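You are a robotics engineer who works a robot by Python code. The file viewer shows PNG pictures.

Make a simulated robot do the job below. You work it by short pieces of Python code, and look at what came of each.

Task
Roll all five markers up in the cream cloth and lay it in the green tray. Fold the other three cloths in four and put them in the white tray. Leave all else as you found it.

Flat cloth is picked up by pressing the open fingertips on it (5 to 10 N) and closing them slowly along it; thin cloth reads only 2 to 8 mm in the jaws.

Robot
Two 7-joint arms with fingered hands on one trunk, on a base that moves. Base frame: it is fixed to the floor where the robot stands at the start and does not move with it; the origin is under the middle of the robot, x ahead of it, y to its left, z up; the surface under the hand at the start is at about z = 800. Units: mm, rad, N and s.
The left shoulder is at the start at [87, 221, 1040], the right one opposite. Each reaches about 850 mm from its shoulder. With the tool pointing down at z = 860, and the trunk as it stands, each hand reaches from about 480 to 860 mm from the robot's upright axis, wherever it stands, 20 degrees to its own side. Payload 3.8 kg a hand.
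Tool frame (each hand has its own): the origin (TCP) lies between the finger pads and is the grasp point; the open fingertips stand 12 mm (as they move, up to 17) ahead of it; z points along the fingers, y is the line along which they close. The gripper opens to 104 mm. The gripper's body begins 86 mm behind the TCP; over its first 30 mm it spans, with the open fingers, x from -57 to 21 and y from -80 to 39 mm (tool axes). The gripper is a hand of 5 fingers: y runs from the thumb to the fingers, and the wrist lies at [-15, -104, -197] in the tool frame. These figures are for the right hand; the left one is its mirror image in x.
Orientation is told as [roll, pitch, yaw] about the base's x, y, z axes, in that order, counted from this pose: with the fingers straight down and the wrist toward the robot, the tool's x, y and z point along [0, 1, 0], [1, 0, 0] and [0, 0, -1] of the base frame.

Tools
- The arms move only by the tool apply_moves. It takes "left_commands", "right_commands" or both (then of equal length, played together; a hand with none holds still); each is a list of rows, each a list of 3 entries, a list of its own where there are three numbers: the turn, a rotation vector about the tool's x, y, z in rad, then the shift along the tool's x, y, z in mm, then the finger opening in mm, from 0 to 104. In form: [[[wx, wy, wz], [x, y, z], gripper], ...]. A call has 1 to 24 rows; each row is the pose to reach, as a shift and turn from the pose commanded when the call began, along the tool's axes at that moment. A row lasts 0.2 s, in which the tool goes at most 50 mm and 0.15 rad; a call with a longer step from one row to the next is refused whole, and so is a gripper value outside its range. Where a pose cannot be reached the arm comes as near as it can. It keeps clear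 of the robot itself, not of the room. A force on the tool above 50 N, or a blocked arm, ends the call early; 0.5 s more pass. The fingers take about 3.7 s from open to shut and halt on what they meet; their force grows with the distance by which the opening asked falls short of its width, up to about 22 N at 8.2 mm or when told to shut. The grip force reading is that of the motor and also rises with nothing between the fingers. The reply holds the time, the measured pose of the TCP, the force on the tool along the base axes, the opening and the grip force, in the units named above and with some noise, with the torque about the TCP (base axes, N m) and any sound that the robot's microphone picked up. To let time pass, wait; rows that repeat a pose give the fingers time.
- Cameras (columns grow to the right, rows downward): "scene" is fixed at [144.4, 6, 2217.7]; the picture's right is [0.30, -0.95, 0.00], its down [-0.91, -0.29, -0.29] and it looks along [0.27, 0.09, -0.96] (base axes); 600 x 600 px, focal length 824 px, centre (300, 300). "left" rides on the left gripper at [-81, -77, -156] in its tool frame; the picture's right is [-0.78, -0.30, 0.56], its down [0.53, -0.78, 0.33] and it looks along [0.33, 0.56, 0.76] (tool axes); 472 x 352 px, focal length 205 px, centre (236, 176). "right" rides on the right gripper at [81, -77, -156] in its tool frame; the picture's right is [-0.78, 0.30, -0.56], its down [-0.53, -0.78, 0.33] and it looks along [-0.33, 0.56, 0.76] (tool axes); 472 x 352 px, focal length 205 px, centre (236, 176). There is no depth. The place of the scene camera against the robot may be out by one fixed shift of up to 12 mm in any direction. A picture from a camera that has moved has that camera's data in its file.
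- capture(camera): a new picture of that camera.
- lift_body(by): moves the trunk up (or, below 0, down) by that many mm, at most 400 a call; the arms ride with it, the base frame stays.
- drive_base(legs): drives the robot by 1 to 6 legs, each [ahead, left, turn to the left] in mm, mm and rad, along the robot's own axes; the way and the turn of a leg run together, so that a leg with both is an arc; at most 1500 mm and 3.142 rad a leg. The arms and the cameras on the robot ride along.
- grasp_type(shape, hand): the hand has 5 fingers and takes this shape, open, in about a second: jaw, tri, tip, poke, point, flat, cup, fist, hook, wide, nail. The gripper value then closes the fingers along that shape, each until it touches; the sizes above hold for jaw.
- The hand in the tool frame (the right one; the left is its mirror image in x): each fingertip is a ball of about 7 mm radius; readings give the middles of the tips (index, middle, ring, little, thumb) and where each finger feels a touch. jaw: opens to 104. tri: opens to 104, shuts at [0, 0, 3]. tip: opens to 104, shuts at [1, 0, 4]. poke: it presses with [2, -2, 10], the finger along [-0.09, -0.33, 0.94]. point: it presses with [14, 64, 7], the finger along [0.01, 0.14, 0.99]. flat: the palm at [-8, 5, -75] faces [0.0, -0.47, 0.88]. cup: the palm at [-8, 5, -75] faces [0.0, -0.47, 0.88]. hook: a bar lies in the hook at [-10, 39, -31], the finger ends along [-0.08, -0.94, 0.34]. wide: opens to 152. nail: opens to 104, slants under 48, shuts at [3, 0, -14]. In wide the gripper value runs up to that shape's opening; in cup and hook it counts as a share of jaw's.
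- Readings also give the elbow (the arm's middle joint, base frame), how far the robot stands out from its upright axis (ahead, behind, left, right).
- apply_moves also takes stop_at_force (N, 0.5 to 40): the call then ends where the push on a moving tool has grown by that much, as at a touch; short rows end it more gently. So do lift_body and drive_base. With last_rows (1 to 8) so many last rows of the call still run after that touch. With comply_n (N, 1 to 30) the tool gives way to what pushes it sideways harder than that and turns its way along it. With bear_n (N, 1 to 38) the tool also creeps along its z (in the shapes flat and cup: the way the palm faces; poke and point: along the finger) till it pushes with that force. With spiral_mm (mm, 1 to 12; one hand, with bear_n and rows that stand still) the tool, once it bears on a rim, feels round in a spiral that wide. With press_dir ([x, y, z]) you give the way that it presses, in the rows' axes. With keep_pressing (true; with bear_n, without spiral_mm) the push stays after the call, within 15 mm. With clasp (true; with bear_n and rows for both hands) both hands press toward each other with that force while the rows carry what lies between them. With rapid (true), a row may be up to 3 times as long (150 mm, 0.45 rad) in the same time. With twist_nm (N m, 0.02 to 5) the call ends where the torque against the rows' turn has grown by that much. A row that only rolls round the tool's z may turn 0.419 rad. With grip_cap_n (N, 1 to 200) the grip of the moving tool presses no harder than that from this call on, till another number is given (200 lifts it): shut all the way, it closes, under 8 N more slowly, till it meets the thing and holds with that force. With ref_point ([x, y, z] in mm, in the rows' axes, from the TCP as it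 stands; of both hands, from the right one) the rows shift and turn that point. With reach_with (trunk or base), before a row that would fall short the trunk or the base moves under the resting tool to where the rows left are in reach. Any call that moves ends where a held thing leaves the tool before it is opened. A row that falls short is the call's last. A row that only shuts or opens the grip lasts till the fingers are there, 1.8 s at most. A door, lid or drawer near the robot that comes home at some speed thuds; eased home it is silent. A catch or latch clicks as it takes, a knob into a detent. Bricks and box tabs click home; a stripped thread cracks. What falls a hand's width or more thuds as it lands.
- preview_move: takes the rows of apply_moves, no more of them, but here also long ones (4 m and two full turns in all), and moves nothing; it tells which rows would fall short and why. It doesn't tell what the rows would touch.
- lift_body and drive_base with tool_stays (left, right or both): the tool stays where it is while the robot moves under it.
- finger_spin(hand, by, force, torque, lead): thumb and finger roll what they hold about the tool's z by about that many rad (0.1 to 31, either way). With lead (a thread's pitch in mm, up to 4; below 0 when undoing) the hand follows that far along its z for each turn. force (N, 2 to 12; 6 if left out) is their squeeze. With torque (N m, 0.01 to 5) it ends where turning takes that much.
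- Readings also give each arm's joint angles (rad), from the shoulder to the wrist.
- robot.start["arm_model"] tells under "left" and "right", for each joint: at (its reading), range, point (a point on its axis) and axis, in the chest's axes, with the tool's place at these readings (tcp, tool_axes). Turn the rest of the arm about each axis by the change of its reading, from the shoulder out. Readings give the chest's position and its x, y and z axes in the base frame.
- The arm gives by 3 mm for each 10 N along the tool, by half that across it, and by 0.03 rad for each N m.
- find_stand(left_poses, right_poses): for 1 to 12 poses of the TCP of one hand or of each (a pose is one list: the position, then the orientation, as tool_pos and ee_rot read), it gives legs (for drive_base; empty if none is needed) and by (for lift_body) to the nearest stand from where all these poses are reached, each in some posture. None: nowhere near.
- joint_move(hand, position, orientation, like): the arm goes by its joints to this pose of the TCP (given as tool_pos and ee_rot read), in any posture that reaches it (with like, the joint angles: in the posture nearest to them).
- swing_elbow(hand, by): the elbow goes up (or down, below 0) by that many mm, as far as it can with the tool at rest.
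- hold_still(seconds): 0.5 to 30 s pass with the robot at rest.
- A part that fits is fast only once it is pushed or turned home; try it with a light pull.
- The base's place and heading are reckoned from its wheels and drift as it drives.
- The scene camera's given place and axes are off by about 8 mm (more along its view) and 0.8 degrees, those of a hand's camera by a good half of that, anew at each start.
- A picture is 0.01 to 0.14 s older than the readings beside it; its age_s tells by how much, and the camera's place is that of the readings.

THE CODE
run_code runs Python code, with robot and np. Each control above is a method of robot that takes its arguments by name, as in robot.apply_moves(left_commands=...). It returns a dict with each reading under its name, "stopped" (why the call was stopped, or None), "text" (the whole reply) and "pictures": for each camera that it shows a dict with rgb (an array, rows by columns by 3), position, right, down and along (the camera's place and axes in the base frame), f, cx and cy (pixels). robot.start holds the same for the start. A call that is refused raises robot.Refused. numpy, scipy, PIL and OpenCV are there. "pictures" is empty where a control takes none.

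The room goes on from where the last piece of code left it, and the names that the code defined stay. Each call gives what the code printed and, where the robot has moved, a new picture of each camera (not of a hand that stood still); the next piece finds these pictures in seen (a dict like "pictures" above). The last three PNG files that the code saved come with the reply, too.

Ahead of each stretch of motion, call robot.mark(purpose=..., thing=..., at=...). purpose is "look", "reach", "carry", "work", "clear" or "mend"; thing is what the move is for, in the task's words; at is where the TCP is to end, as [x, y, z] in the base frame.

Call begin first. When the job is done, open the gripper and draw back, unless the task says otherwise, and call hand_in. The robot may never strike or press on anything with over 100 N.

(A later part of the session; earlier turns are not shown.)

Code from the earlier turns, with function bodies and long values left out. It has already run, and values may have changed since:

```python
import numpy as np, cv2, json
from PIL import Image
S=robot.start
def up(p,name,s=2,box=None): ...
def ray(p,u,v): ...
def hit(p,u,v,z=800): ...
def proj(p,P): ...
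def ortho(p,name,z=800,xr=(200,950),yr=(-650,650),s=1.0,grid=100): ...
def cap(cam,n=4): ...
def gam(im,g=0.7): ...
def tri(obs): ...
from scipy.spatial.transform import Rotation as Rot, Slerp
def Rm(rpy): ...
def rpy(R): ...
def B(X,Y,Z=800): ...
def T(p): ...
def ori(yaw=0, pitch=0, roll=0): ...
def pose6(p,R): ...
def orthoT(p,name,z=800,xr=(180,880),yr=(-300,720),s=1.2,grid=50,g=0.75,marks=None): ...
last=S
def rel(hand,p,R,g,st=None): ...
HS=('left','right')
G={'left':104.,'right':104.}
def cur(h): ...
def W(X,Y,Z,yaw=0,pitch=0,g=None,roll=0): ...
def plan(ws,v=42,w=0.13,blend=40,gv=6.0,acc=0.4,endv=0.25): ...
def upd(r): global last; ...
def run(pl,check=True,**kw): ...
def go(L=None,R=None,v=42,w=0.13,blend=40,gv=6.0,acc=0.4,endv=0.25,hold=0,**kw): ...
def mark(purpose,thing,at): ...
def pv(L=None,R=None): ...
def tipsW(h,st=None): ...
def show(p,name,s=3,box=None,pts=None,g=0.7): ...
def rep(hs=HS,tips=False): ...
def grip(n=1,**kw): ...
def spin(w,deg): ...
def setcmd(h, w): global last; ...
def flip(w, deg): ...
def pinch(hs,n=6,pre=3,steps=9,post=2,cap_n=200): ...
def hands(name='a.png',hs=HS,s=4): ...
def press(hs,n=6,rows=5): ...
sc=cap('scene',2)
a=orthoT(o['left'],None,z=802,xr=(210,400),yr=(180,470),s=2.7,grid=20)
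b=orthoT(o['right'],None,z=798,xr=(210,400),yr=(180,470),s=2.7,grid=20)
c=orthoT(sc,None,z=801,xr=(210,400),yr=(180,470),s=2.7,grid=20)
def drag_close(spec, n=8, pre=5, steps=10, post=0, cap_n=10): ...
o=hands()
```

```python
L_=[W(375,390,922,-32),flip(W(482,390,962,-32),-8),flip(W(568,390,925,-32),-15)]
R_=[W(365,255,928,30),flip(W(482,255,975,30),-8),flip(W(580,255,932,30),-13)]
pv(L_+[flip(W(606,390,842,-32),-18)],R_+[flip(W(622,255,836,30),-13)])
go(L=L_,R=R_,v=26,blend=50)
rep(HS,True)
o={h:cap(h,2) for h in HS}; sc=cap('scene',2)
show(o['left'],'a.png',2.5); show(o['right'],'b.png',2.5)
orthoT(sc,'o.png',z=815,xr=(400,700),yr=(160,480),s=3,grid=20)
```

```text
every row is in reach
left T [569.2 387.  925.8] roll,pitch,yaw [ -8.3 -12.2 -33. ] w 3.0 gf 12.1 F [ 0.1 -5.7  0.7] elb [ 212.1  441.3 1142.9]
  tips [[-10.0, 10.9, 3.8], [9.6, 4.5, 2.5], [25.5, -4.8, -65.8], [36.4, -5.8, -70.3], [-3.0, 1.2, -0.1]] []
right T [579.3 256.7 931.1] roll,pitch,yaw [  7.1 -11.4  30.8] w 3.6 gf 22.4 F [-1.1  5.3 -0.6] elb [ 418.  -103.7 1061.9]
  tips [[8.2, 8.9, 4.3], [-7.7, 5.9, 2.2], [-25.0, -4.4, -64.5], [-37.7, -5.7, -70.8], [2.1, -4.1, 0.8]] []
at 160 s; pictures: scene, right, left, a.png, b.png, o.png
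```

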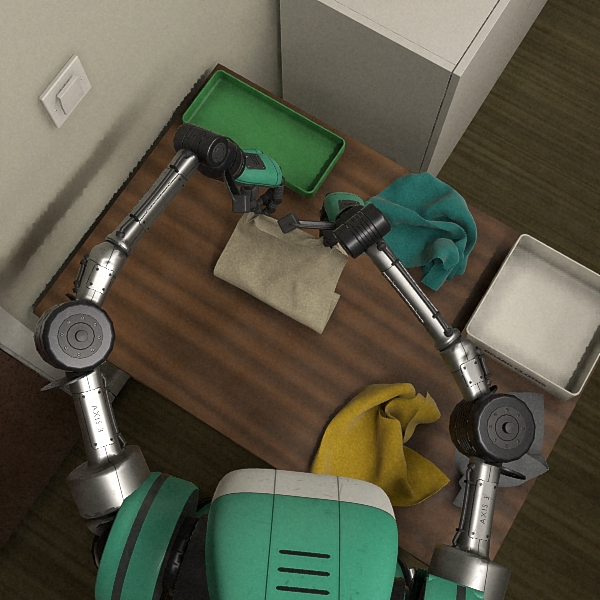

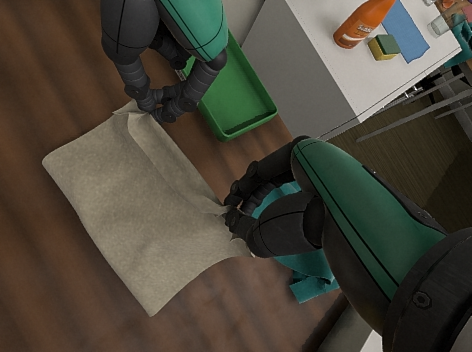

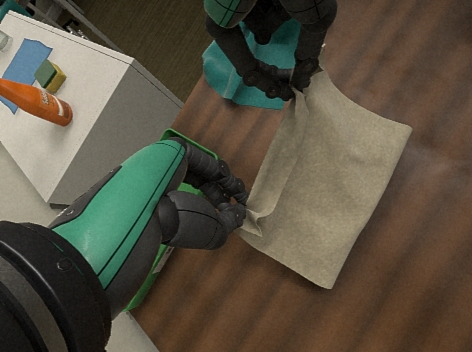

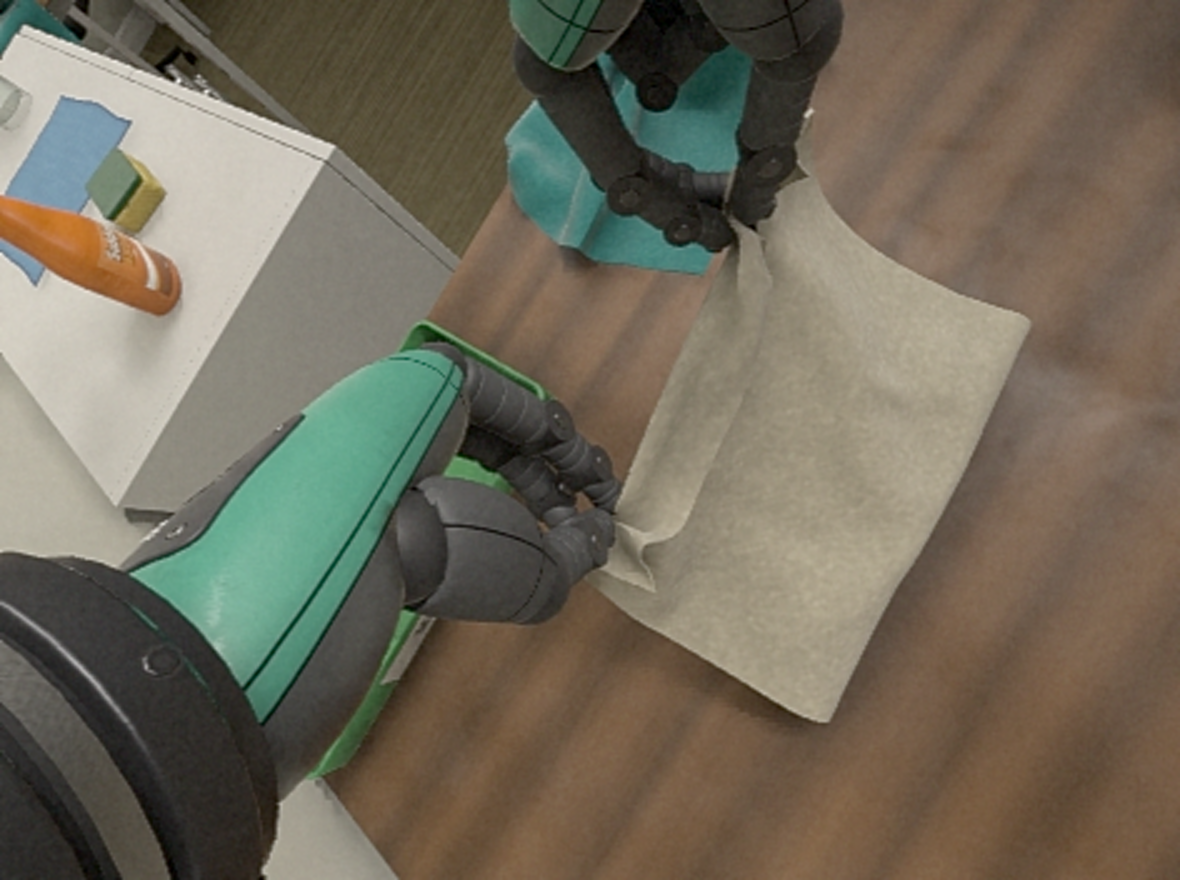

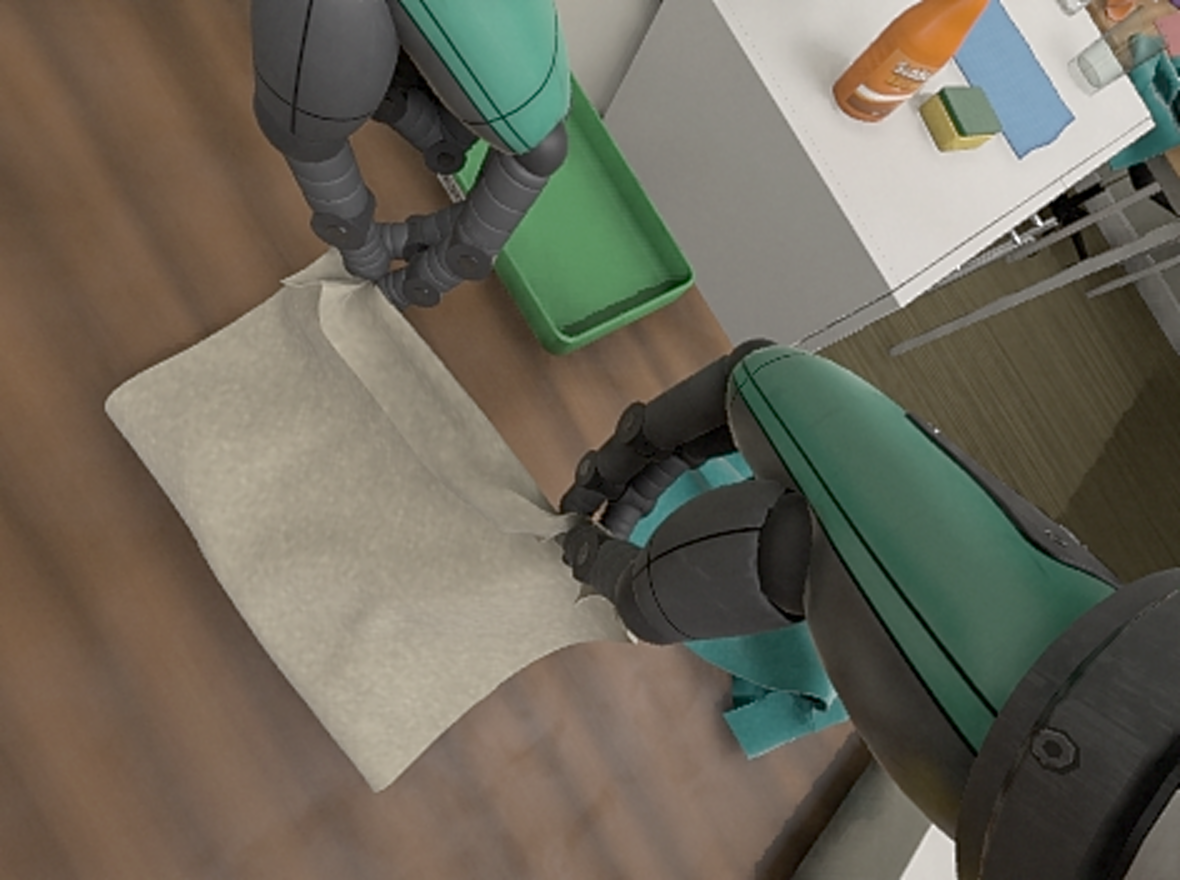

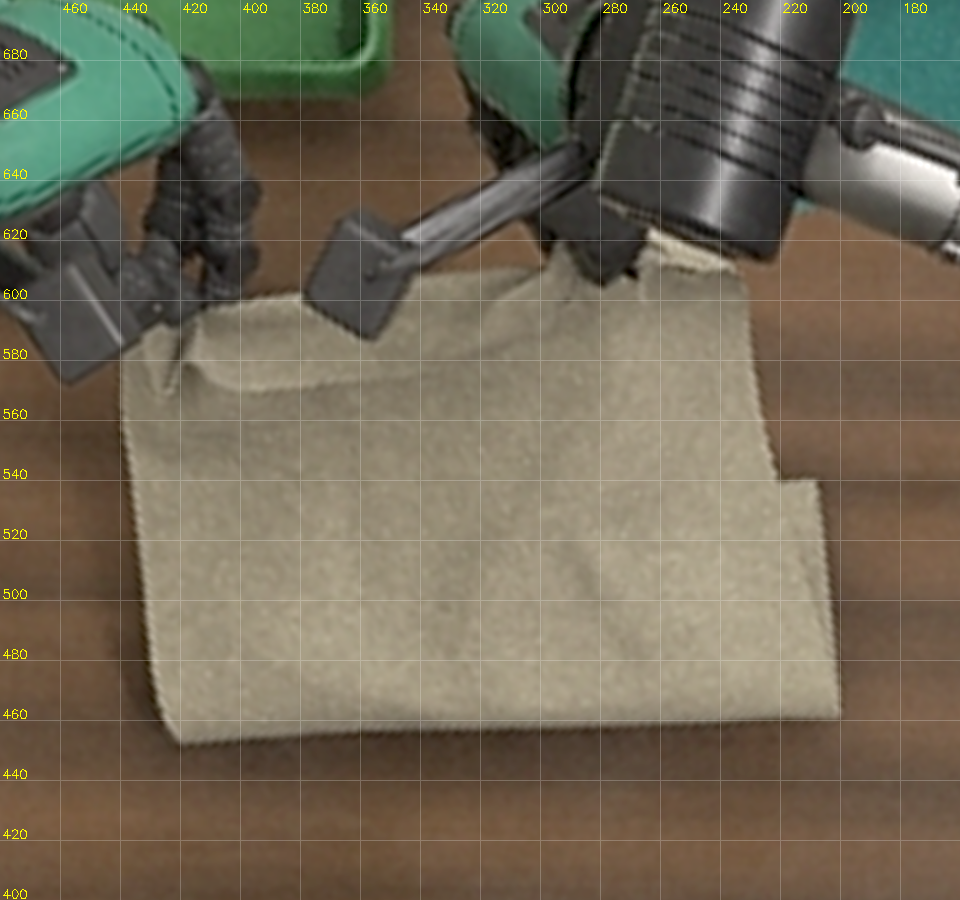

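```python
go(L=[flip(W(598,382,922,-32),-15)],R=[flip(W(604,259,926,30),-13)],v=10)
rep(HS,True)
sc=cap('scene',2)
orthoT(sc,'o.png',z=815,xr=(400,700),yr=(160,480),s=3,grid=20)
```

```text
left T [595.4 384.8 919.8] roll,pitch,yaw [ -8.  -13.1 -32.8] w 3.0 gf 11.7 F [-0.3 -1.4  0.1] elb [ 244.8  430.9 1077.9]
  tips [[-9.9, 9.6, 3.6], [9.6, 4.5, 2.5], [25.5, -4.8, -65.8], [36.4, -5.8, -70.3], [-0.7, 1.6, 0.0]] []
right T [604.8 258.5 924.6] roll,pitch,yaw [  6.6 -11.4  30.6] w 0.6 gf 21.7 F [-0.6  0.8 -0.6] elb [ 413.1  -87.3 1062. ]
  tips [[6.8, 10.2, 4.9], [-11.6, -1.1, 1.5], [-25.0, -4.4, -64.5], [-37.7, -5.7, -70.8], [2.3, -2.1, 0.9]] []
at 162 s; pictures: scene, right, left, o.png
```

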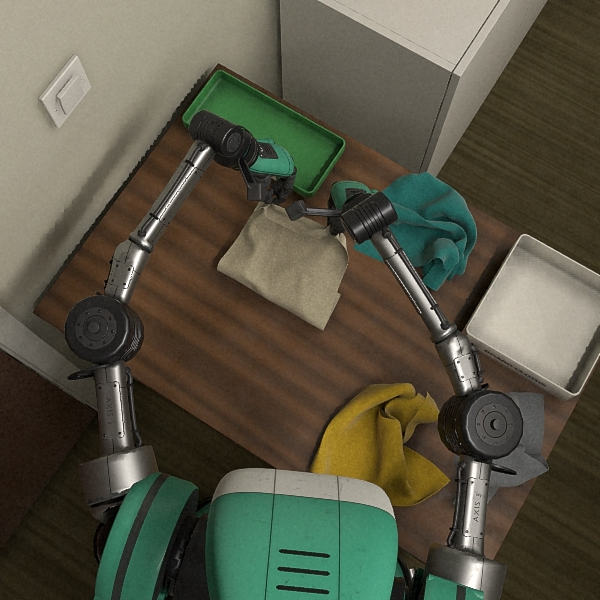

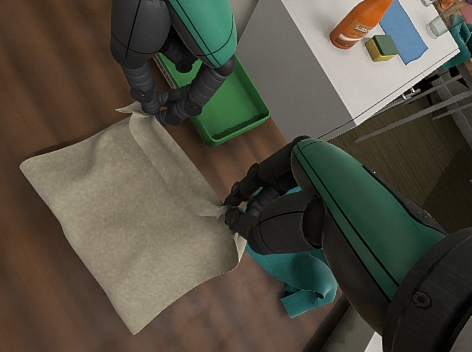

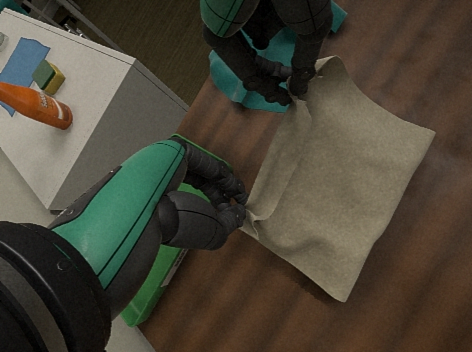

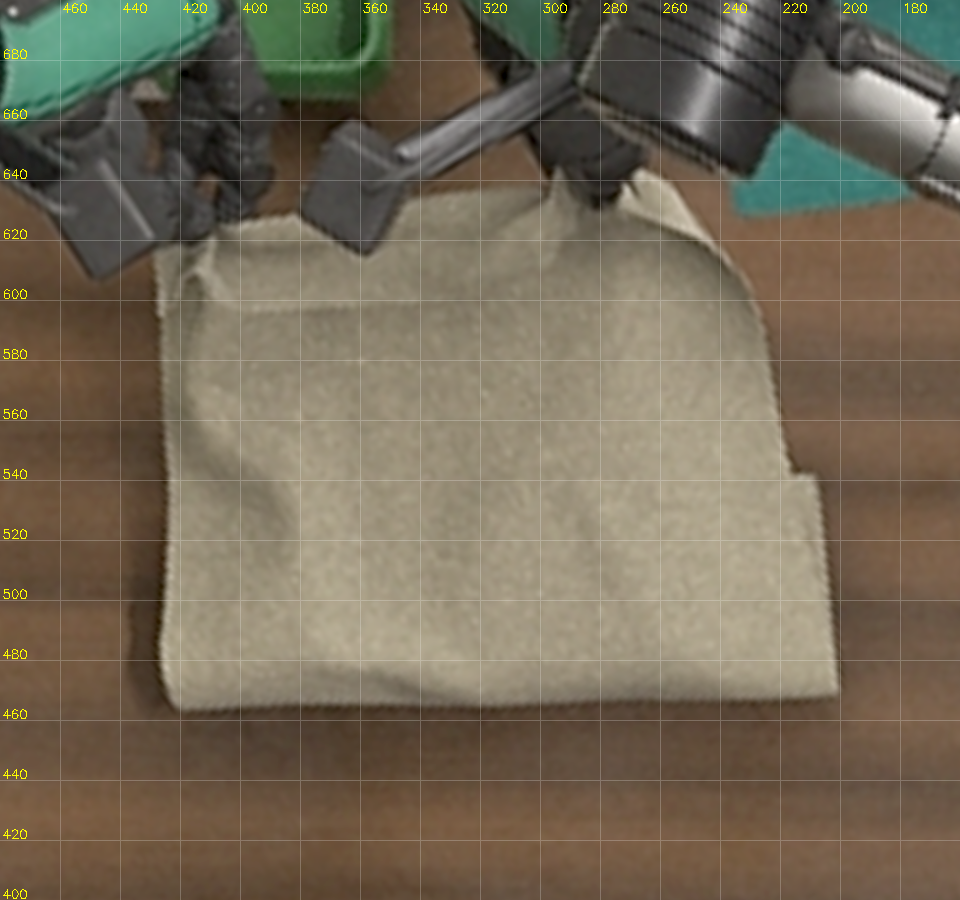

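```python
L_=[flip(W(610,382,885,-32),-15),flip(W(613,382,845,-32),-15)]; R_=[flip(W(618,260,882,30),-13),flip(W(622,260,836,30),-13)]
go(L=L_,R=R_,v=16,stop_at_force=None)
rep(HS,True)
mark('clear','cream cloth',B(600,420,900))
grip(left=36,right=36)
go(L=[flip(W(616,386,880,-32,0,44),-12),W(560,470,925,-15,0,70)],R=[flip(W(624,256,875,30,0,44),-10),W(540,130,925,25,0,60)])
o={h:cap(h,2) for h in HS}; sc=cap('scene',3)
show(o['left'],'a.png',2.5); show(o['right'],'b.png',2.5)
orthoT(sc,'o.png',z=815,xr=(400,700),yr=(160,480),s=3,grid=20)
```

```text
PREVIEW left hand would fall short: row 1, 2, 3, 4, 5, 6, 7, 8 (row 1: joint 1, 2 at its end (1 is at the shoulder); short by 6.0 mm and 0.0 rad; another posture of the arm reaches the last pose; with reach_with the robot looks for a place from which the rows are in reach)
left fingertips at the last pose, as now bent (base frame): [[689.0, 202.0, 841.0], [699.0, 220.0, 842.0], [722.0, 232.0, 906.0], [731.0, 241.0, 910.0], [690.0, 215.0, 846.0]]
right fingertips at the last pose, as now bent (base frame): [[673.0, 104.0, 831.0], [671.0, 83.0, 835.0], [683.0, 66.0, 899.0], [686.0, 54.0, 903.0], [664.0, 96.0, 837.0]]
Traceback (most recent call last):
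  File "code46", line 3, in <module>
    go(L=L_,R=R_,v=16,stop_at_force=None)
    ~~^^^^^^^^^^^^^^^^^^^^^^^^^^^^^^^^^^^
  File "code5", line 78, in go
    return run(pl,**kw)
  File "code5", line 67, in run
    print('PREVIEW',pv['text'][:900]); raise RuntimeError('reach')
                                       ^^^^^^^^^^^^^^^^^^^^^^^^^^^
RuntimeError: reach
at 162 s; pictures: scene
```

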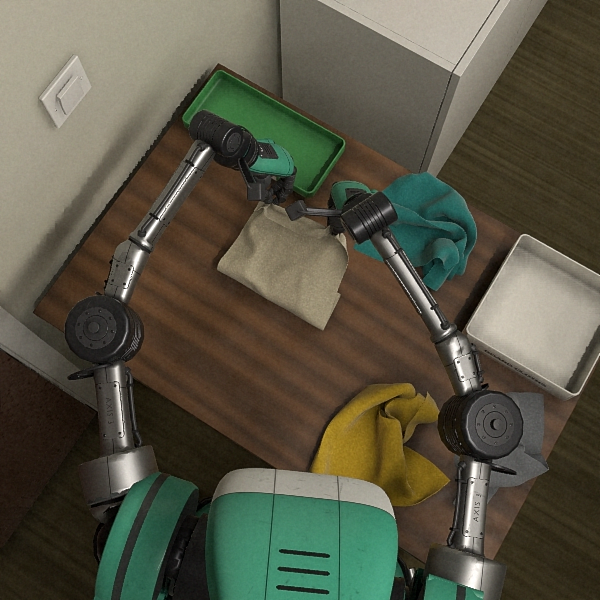

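```python
np.set_printoptions(precision=2,suppress=True,linewidth=160)
print(last['left_joint angles'],last['right_joint angles'],last['chest position'],last['chest axes'])
AM=S['arm_model']
def fk(h,q,st=None):
    st=st or last; m=AM[h]; M=np.eye(3); t=np.zeros(3); pts=[]
    for i in range(7):
        a=np.array(m['axis'][i]); a=a/np.linalg.norm(a); c=np.array(m['point'][i])
        pts.append(M@c+t)
        Ri=Rot.from_rotvec(a*(q[i]-m['at'][i])).as_matrix()
        t=M@(c-Ri@c)+t; M=M@Ri
    C=np.array(st['chest axes']).T; c0=np.array(st['chest position'])
    return C@(M@np.array(m['tcp'])+t)+c0, C@M@np.array(m['tool_axes']).T, np.array([C@p+c0 for p in pts])
p,R,pts=fk('left',last['left_joint angles']); print(T(p),[T(x) for x in pts])
for pit in (-15,-8,0,8):
    print(pit); pv([flip(W(605,382,900,-32),(pit-15)/2),flip(W(610,382,875,-32),pit),flip(W(613,382,845,-32),pit)])
```

```text
[-1.157, 2.562, 1.613, 0.855, 1.897, -1.433, -0.48] [1.894, -0.016, -1.302, 0.899, 1.257, -1.389, 0.665] [49.2, 0.1, 1051.1] [[0.9624, -0.0001, -0.2718], [0.0, 1.0, -0.0001], [0.2718, 0.0001, 0.9624]]
[595.07 385.21 920.36] [array([  46.5 ,  169.13, 1040.51]), array([  29.22,  235.93, 1040.52]), array([  87.54,  300.6 , 1050.7 ]), array([ 245.05,  431.32, 1077.83]), array([ 349.2 ,  458.2 , 1095.46]), array([ 569.14,  452.5 , 1132.17]), array([ 584.7 ,  435.17, 1082.3 ])]
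-15
left hand would fall short: row 1, 2, 3 (row 1: joint 1, 2 at its end (1 is at the shoulder); short by 23.0 mm and 0.0 rad; another posture of the arm reaches the last pose; with reach_with the robot looks for a place from which the rows are in reach)
-8
every row is in reach
0
every row is in reach
8
every row is in reach
at 162 s; pictures: scene
```

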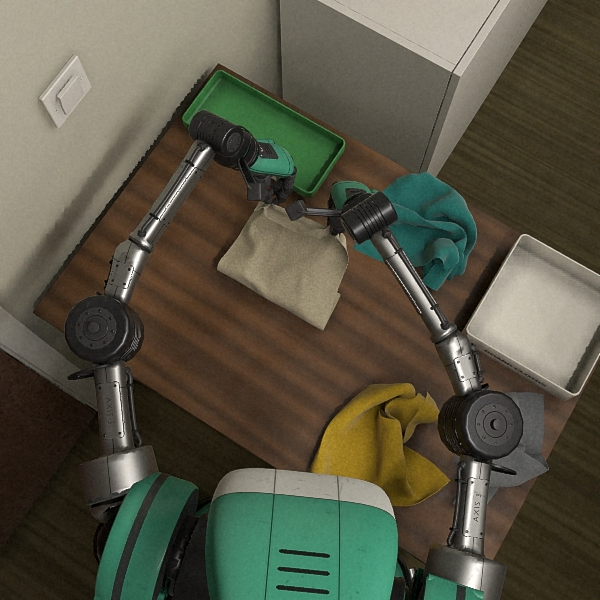

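```python
np.set_printoptions(precision=1,suppress=True,linewidth=160)
L_=[flip(W(606,382,895,-32),-6),flip(W(612,382,845,-32),-2)]; R_=[flip(W(616,260,892,30),-13),flip(W(622,260,836,30),-13)]
go(L=L_,R=R_,v=16)
rep(HS,True)
mark('clear','cream cloth',B(560,450,920))
grip(left=36,right=36)
go(L=[W(612,386,882,-32,0,44),W(560,450,920,-15,5,60)],R=[flip(W(624,256,875,30,0,44),-10),W(540,130,925,25,0,60)])
o={h:cap(h,2) for h in HS}; sc=cap('scene',3)
show(o['left'],'a.png',2.5); show(o['right'],'b.png',2.5)
orthoT(sc,'o.png',z=815,xr=(400,700),yr=(160,480),s=3,grid=20)
print(last['left_joint angles'])
```

```text
left T [613.5 382.4 845.2] roll,pitch,yaw [ -1.   -1.9 -32.2] w 3.0 gf 12.3 F [-0.2 -0.7  0.1] elb [ 211.6  463.6 1068.9]
  tips [[-9.9, 9.6, 3.6], [9.6, 4.5, 2.5], [25.5, -4.8, -65.8], [36.4, -5.8, -70.3], [-0.7, 1.6, 0.0]] []
right T [622.8 258.8 836.8] roll,pitch,yaw [  6.1 -11.   30.6] w 0.0 gf 22.2 F [-0.4  0.3  0.1] elb [ 412.4  -85.3 1021.8]
  tips [[6.5, 8.6, 4.9], [-11.5, 1.6, 1.4], [-25.0, -4.4, -64.5], [-37.7, -5.7, -70.8], [2.3, -2.1, 0.9]] []
[-0.764, 2.094, 1.033, 1.492, 1.974, -0.803, -0.201]
at 167 s; pictures: scene, right, left, a.png, b.png, o.png
```

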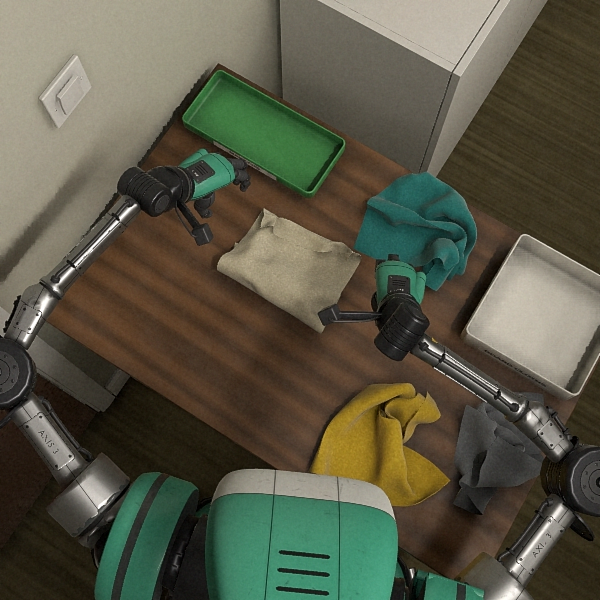

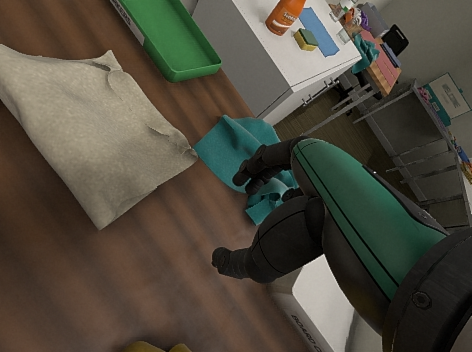

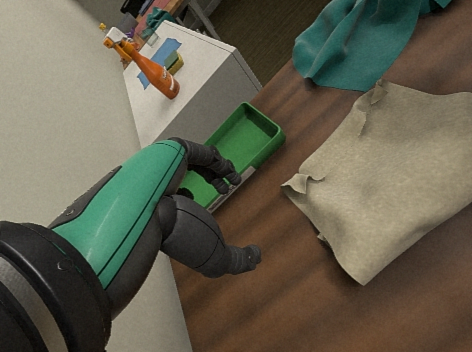

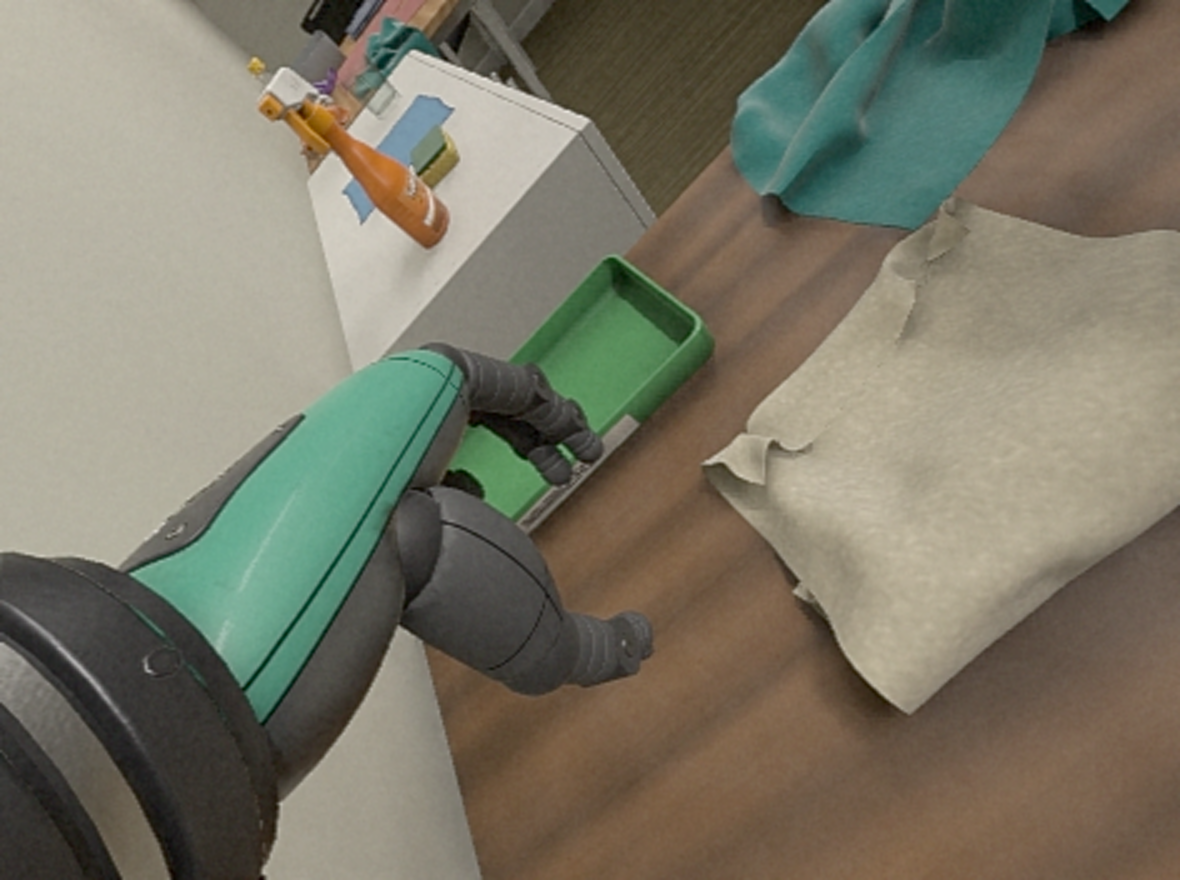

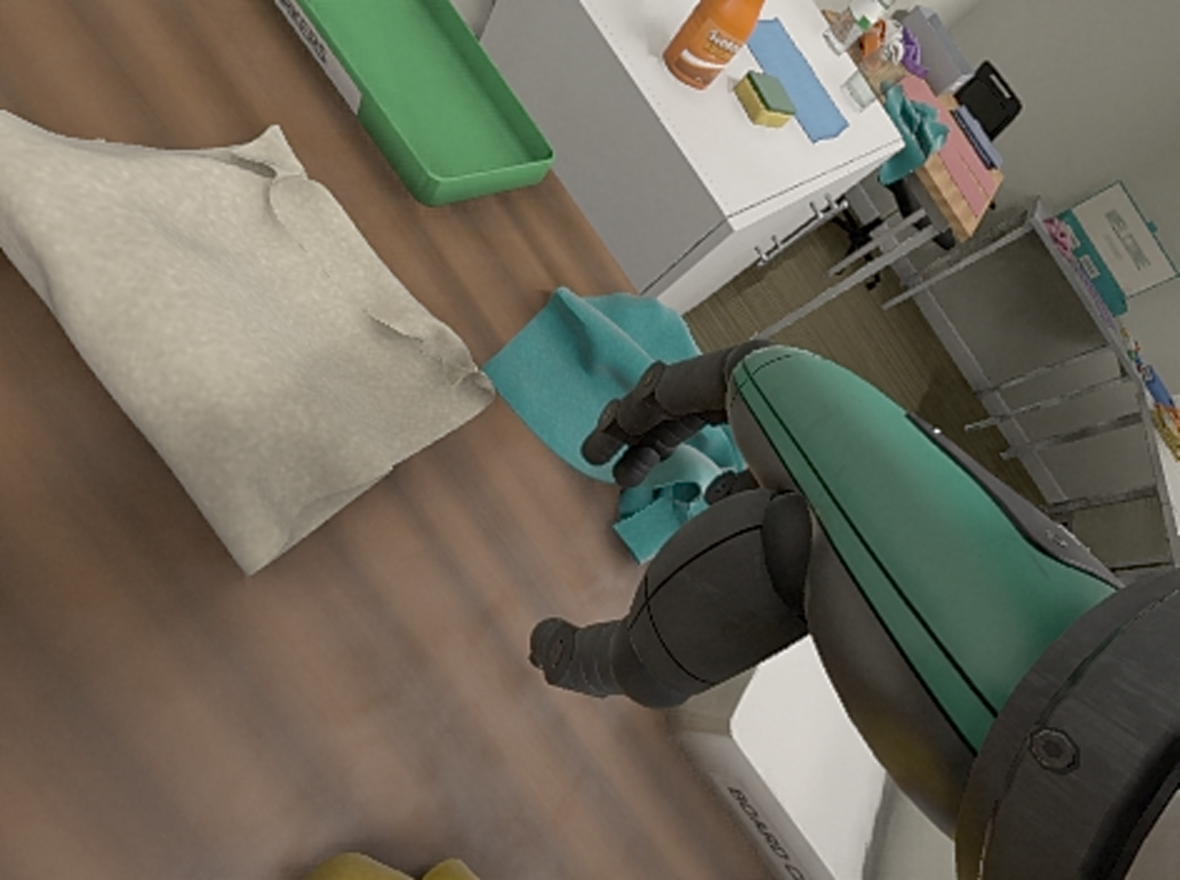

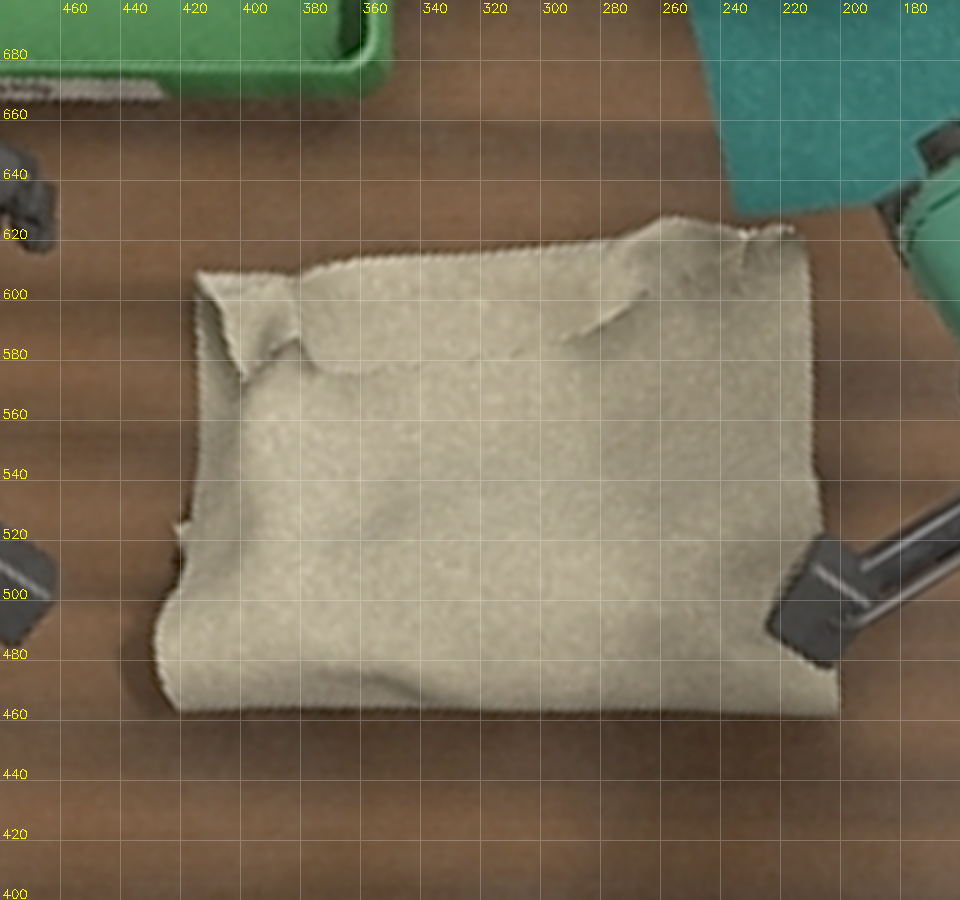

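```python
mark('reach','cream cloth',B(502,318,817))
upd(robot.grasp_type(shape='jaw',hand='left')); G['left']=104
w=W(503,318,900,1,0)
try:
    upd(robot.joint_move(hand='left',position=w[0].tolist(),orientation=rpy(w[1]).tolist(),like=[0.9,0.9,-0.4,1.8,1.2,-1.4,0.2]))
except robot.Refused as e: print('refused',e)
rep(HS,True); print(last['left_joint angles'])
o={h:cap(h,2) for h in HS}
show(o['left'],'a.png',2.5); show(o['right'],'b.png',2.5)
pv([W(502,318,817),W(520,318,930,0,40),W(700,480,900,0,40),W(760,485,838,0,40)])
```

```text
left T [503.3 318.  899.8] roll,pitch,yaw [ 0.  -0.2  1.2] w 103.8 gf 0.0 F [-0.5  0.3  0. ] elb [151.2 485.2 946. ]
  tips [[-6.1, 58.3, 3.3], [11.3, 59.6, 4.1], [28.7, 59.8, 0.2], [42.7, 56.3, -18.9], [-1.2, -58.6, 2.0]] []
right T [539.7 130.2 925. ] roll,pitch,yaw [ 0.4 -0.4 25. ] w 58.8 gf 0.0 F [ 0.3 -0.4  0.3] elb [ 427.9 -248.7 1052.1]
  tips [[8.9, 37.3, 3.5], [-7.8, 36.4, 4.2], [-24.8, -6.3, -55.2], [-35.9, -7.8, -61.9], [-0.1, -37.4, 3.1]] []
[1.255, 0.873, -0.7, 1.998, 0.983, -1.545, 0.585]
every row is in reach
at 172 s; pictures: scene, left, a.png, b.png
```

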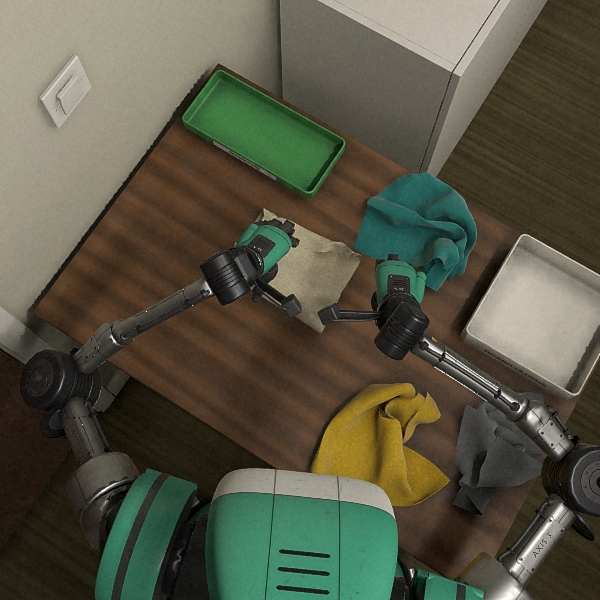

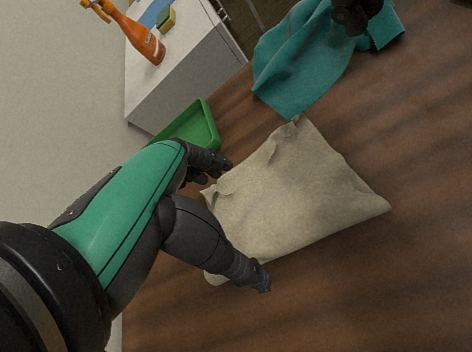

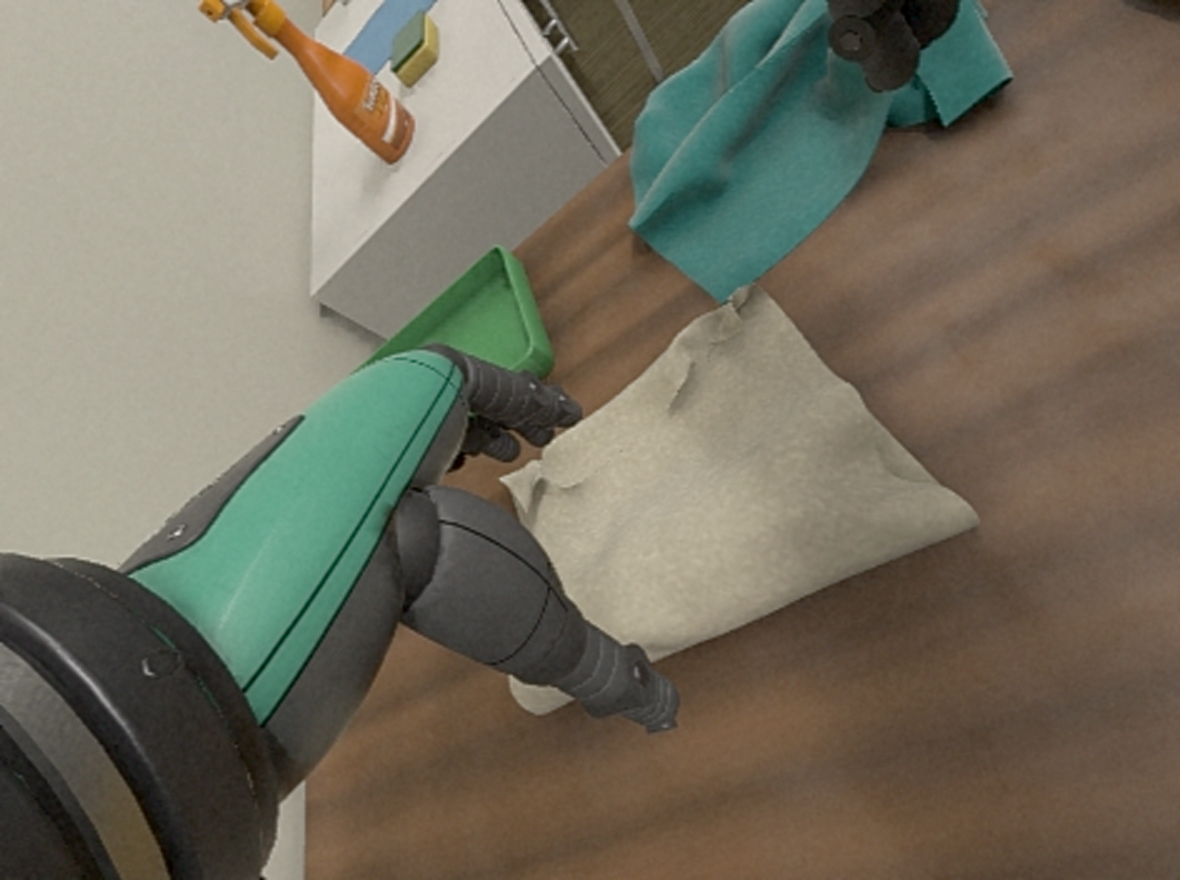

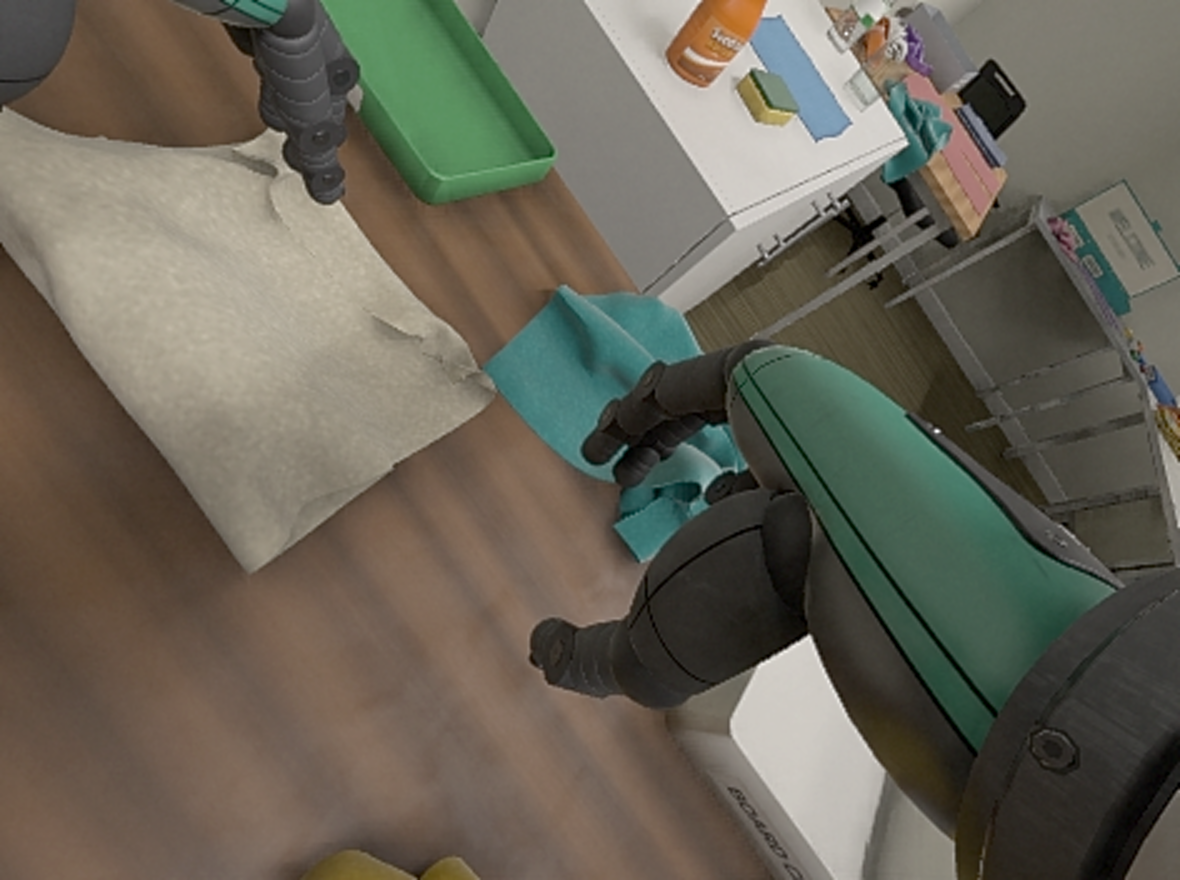

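```python
go(L=[W(504,320,850,1,0,92),W(504,320,817,1,0,90)],v=20,blend=10)
rep(['left'],True)
go(L=[W(502,320,816,1,0,40)],gv=5,hold=2,grip_cap_n=10)
rep(['left'],True)
o={h:cap(h,2) for h in HS}; sc=cap('scene',2)
show(o['left'],'a.png',2.5); show(o['right'],'b.png',4,(0,0,240,250))
orthoT(sc,'o.png',z=815,xr=(400,700),yr=(160,480),s=3,grid=20)
```

```text
left T [504.  320.5 817. ] roll,pitch,yaw [0.3 0.2 0.8] w 88.8 gf 0.1 F [-0.2  0.   0. ] elb [123.2 486.3 920.1]
  tips [[-5.8, 52.4, 4.0], [11.3, 52.4, 4.3], [28.1, 53.0, -0.3], [43.1, 51.7, -16.1], [-0.3, -52.4, 3.2]] []
left T [502.8 319.4 815.9] roll,pitch,yaw [0.  0.1 0.8] w 40.8 gf 0.0 F [-0.5  0.1  0.1] elb [121.7 486.9 919.9]
  tips [[-6.1, 26.9, 3.7], [10.8, 25.5, 2.9], [28.1, 28.0, 0.0], [42.8, 29.9, -11.7], [-0.1, -27.8, 3.3]] []
at 179 s; pictures: scene, left, a.png, b.png, o.png
```

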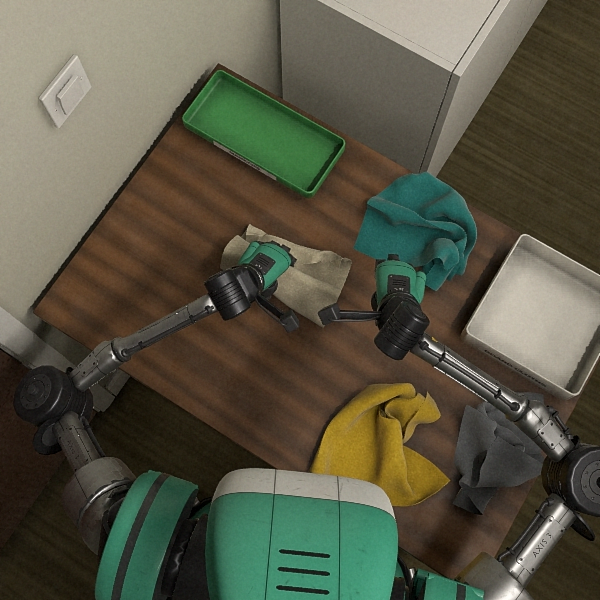

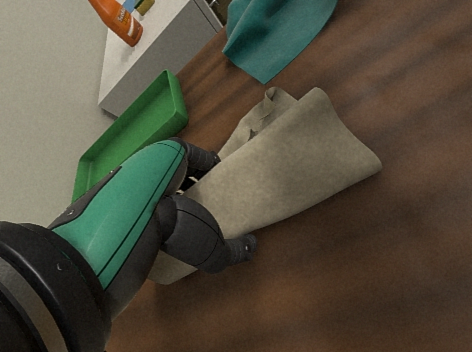

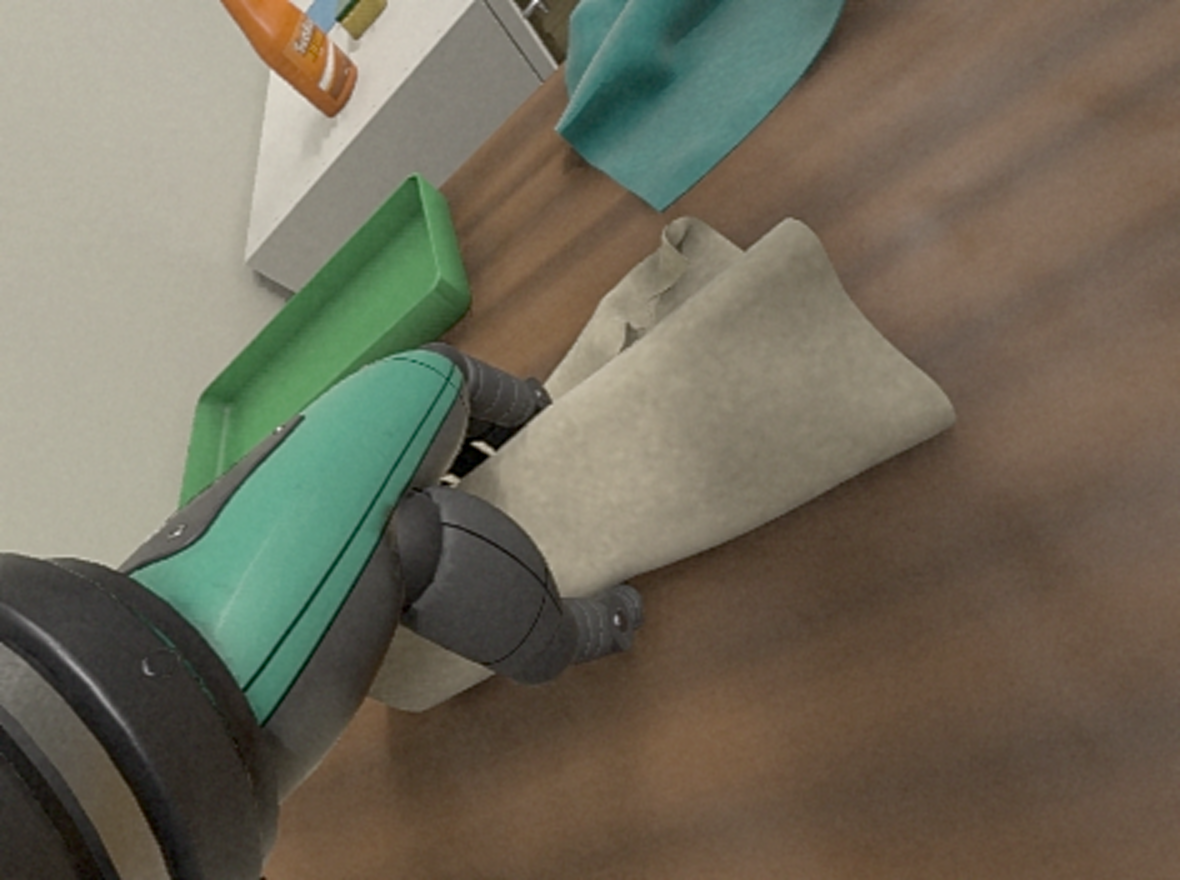

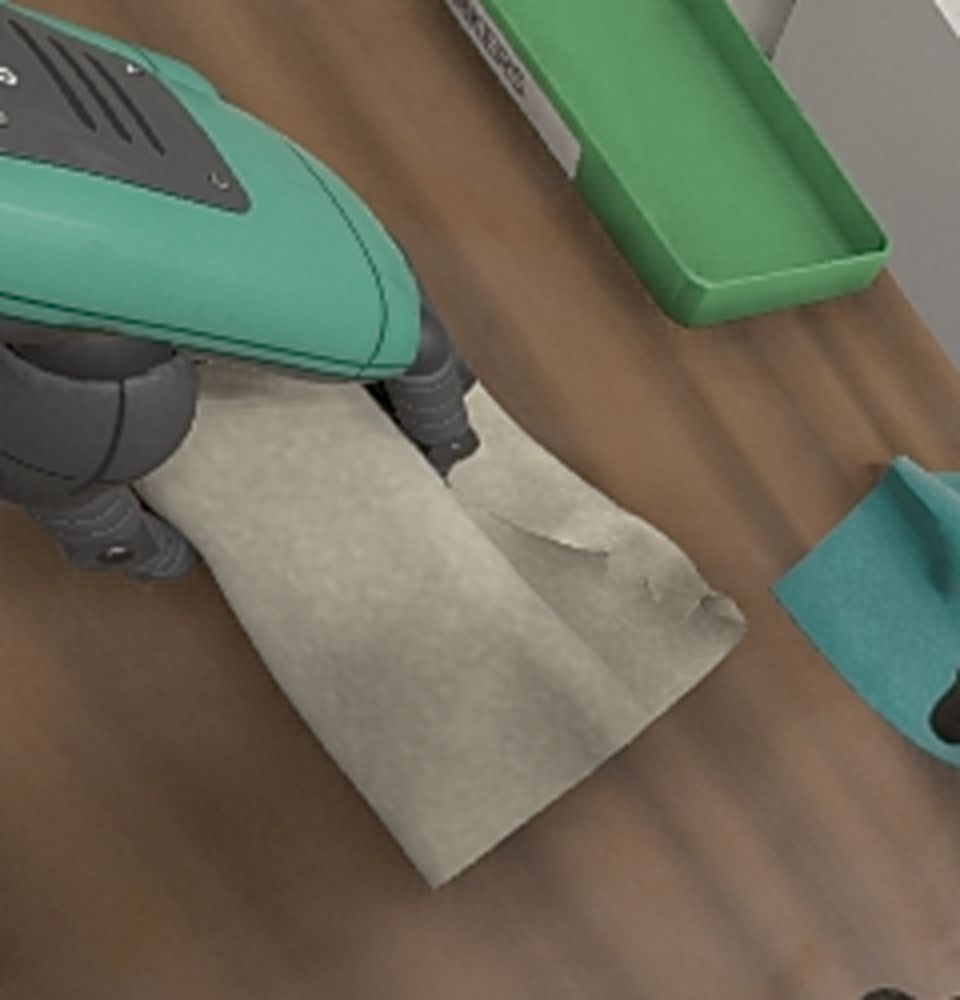

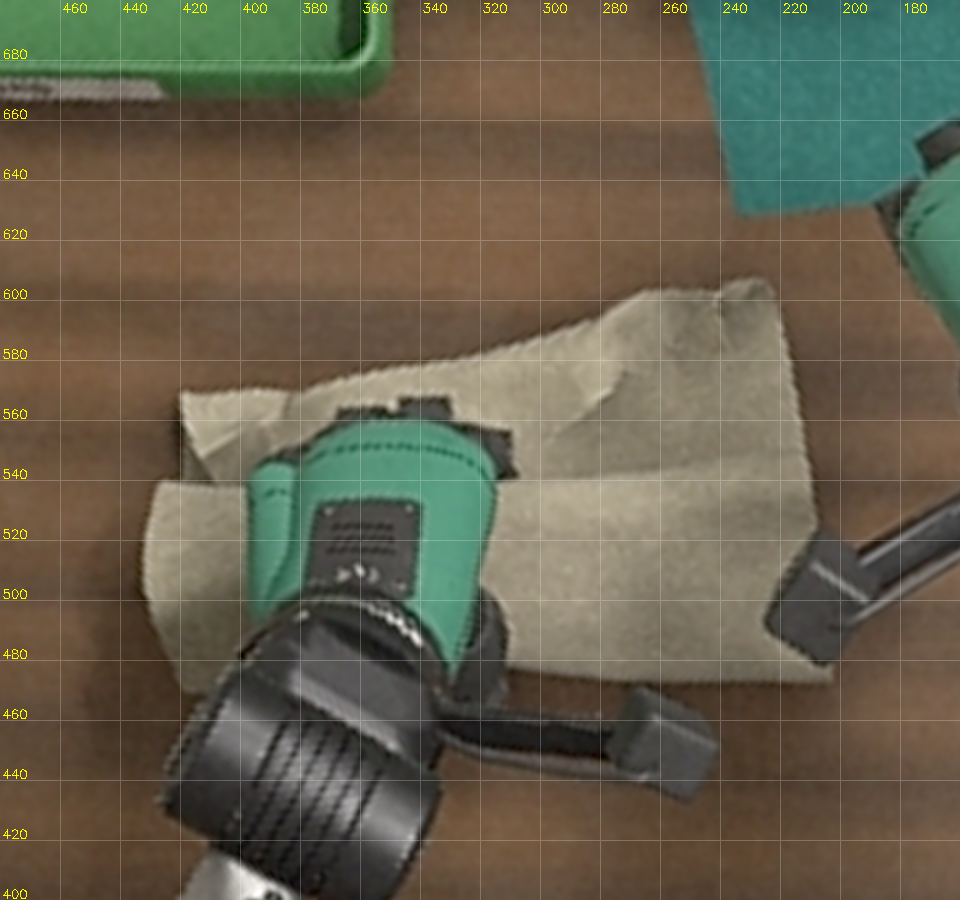

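```python
go(L=[W(502,320,816,1,0,14)],gv=3,hold=3,grip_cap_n=9)
rep(['left'],True)
o={h:cap(h,2) for h in HS}; sc=cap('scene',2)
show(o['left'],'a.png',2.5); show(o['right'],'b.png',4,(0,0,240,250))
orthoT(sc,'o.png',z=815,xr=(400,700),yr=(160,480),s=3,grid=20)
```

```text
left T [501.9 320.  816. ] roll,pitch,yaw [-0.2 -0.   1. ] w 23.1 gf 3.8 F [ 0.  -0.1  1.1] elb [121.1 486.8 919.9]
  tips [[-6.3, 19.4, 4.1], [10.8, 17.1, 3.1], [28.3, 14.7, 0.9], [43.0, 17.2, -11.9], [-1.9, -19.1, 3.2]] ['left_touch: [-, -, -, -, [-1.1, -16.8, -10.0]]']
at 182 s; pictures: scene, left, a.png, b.png, o.png
```

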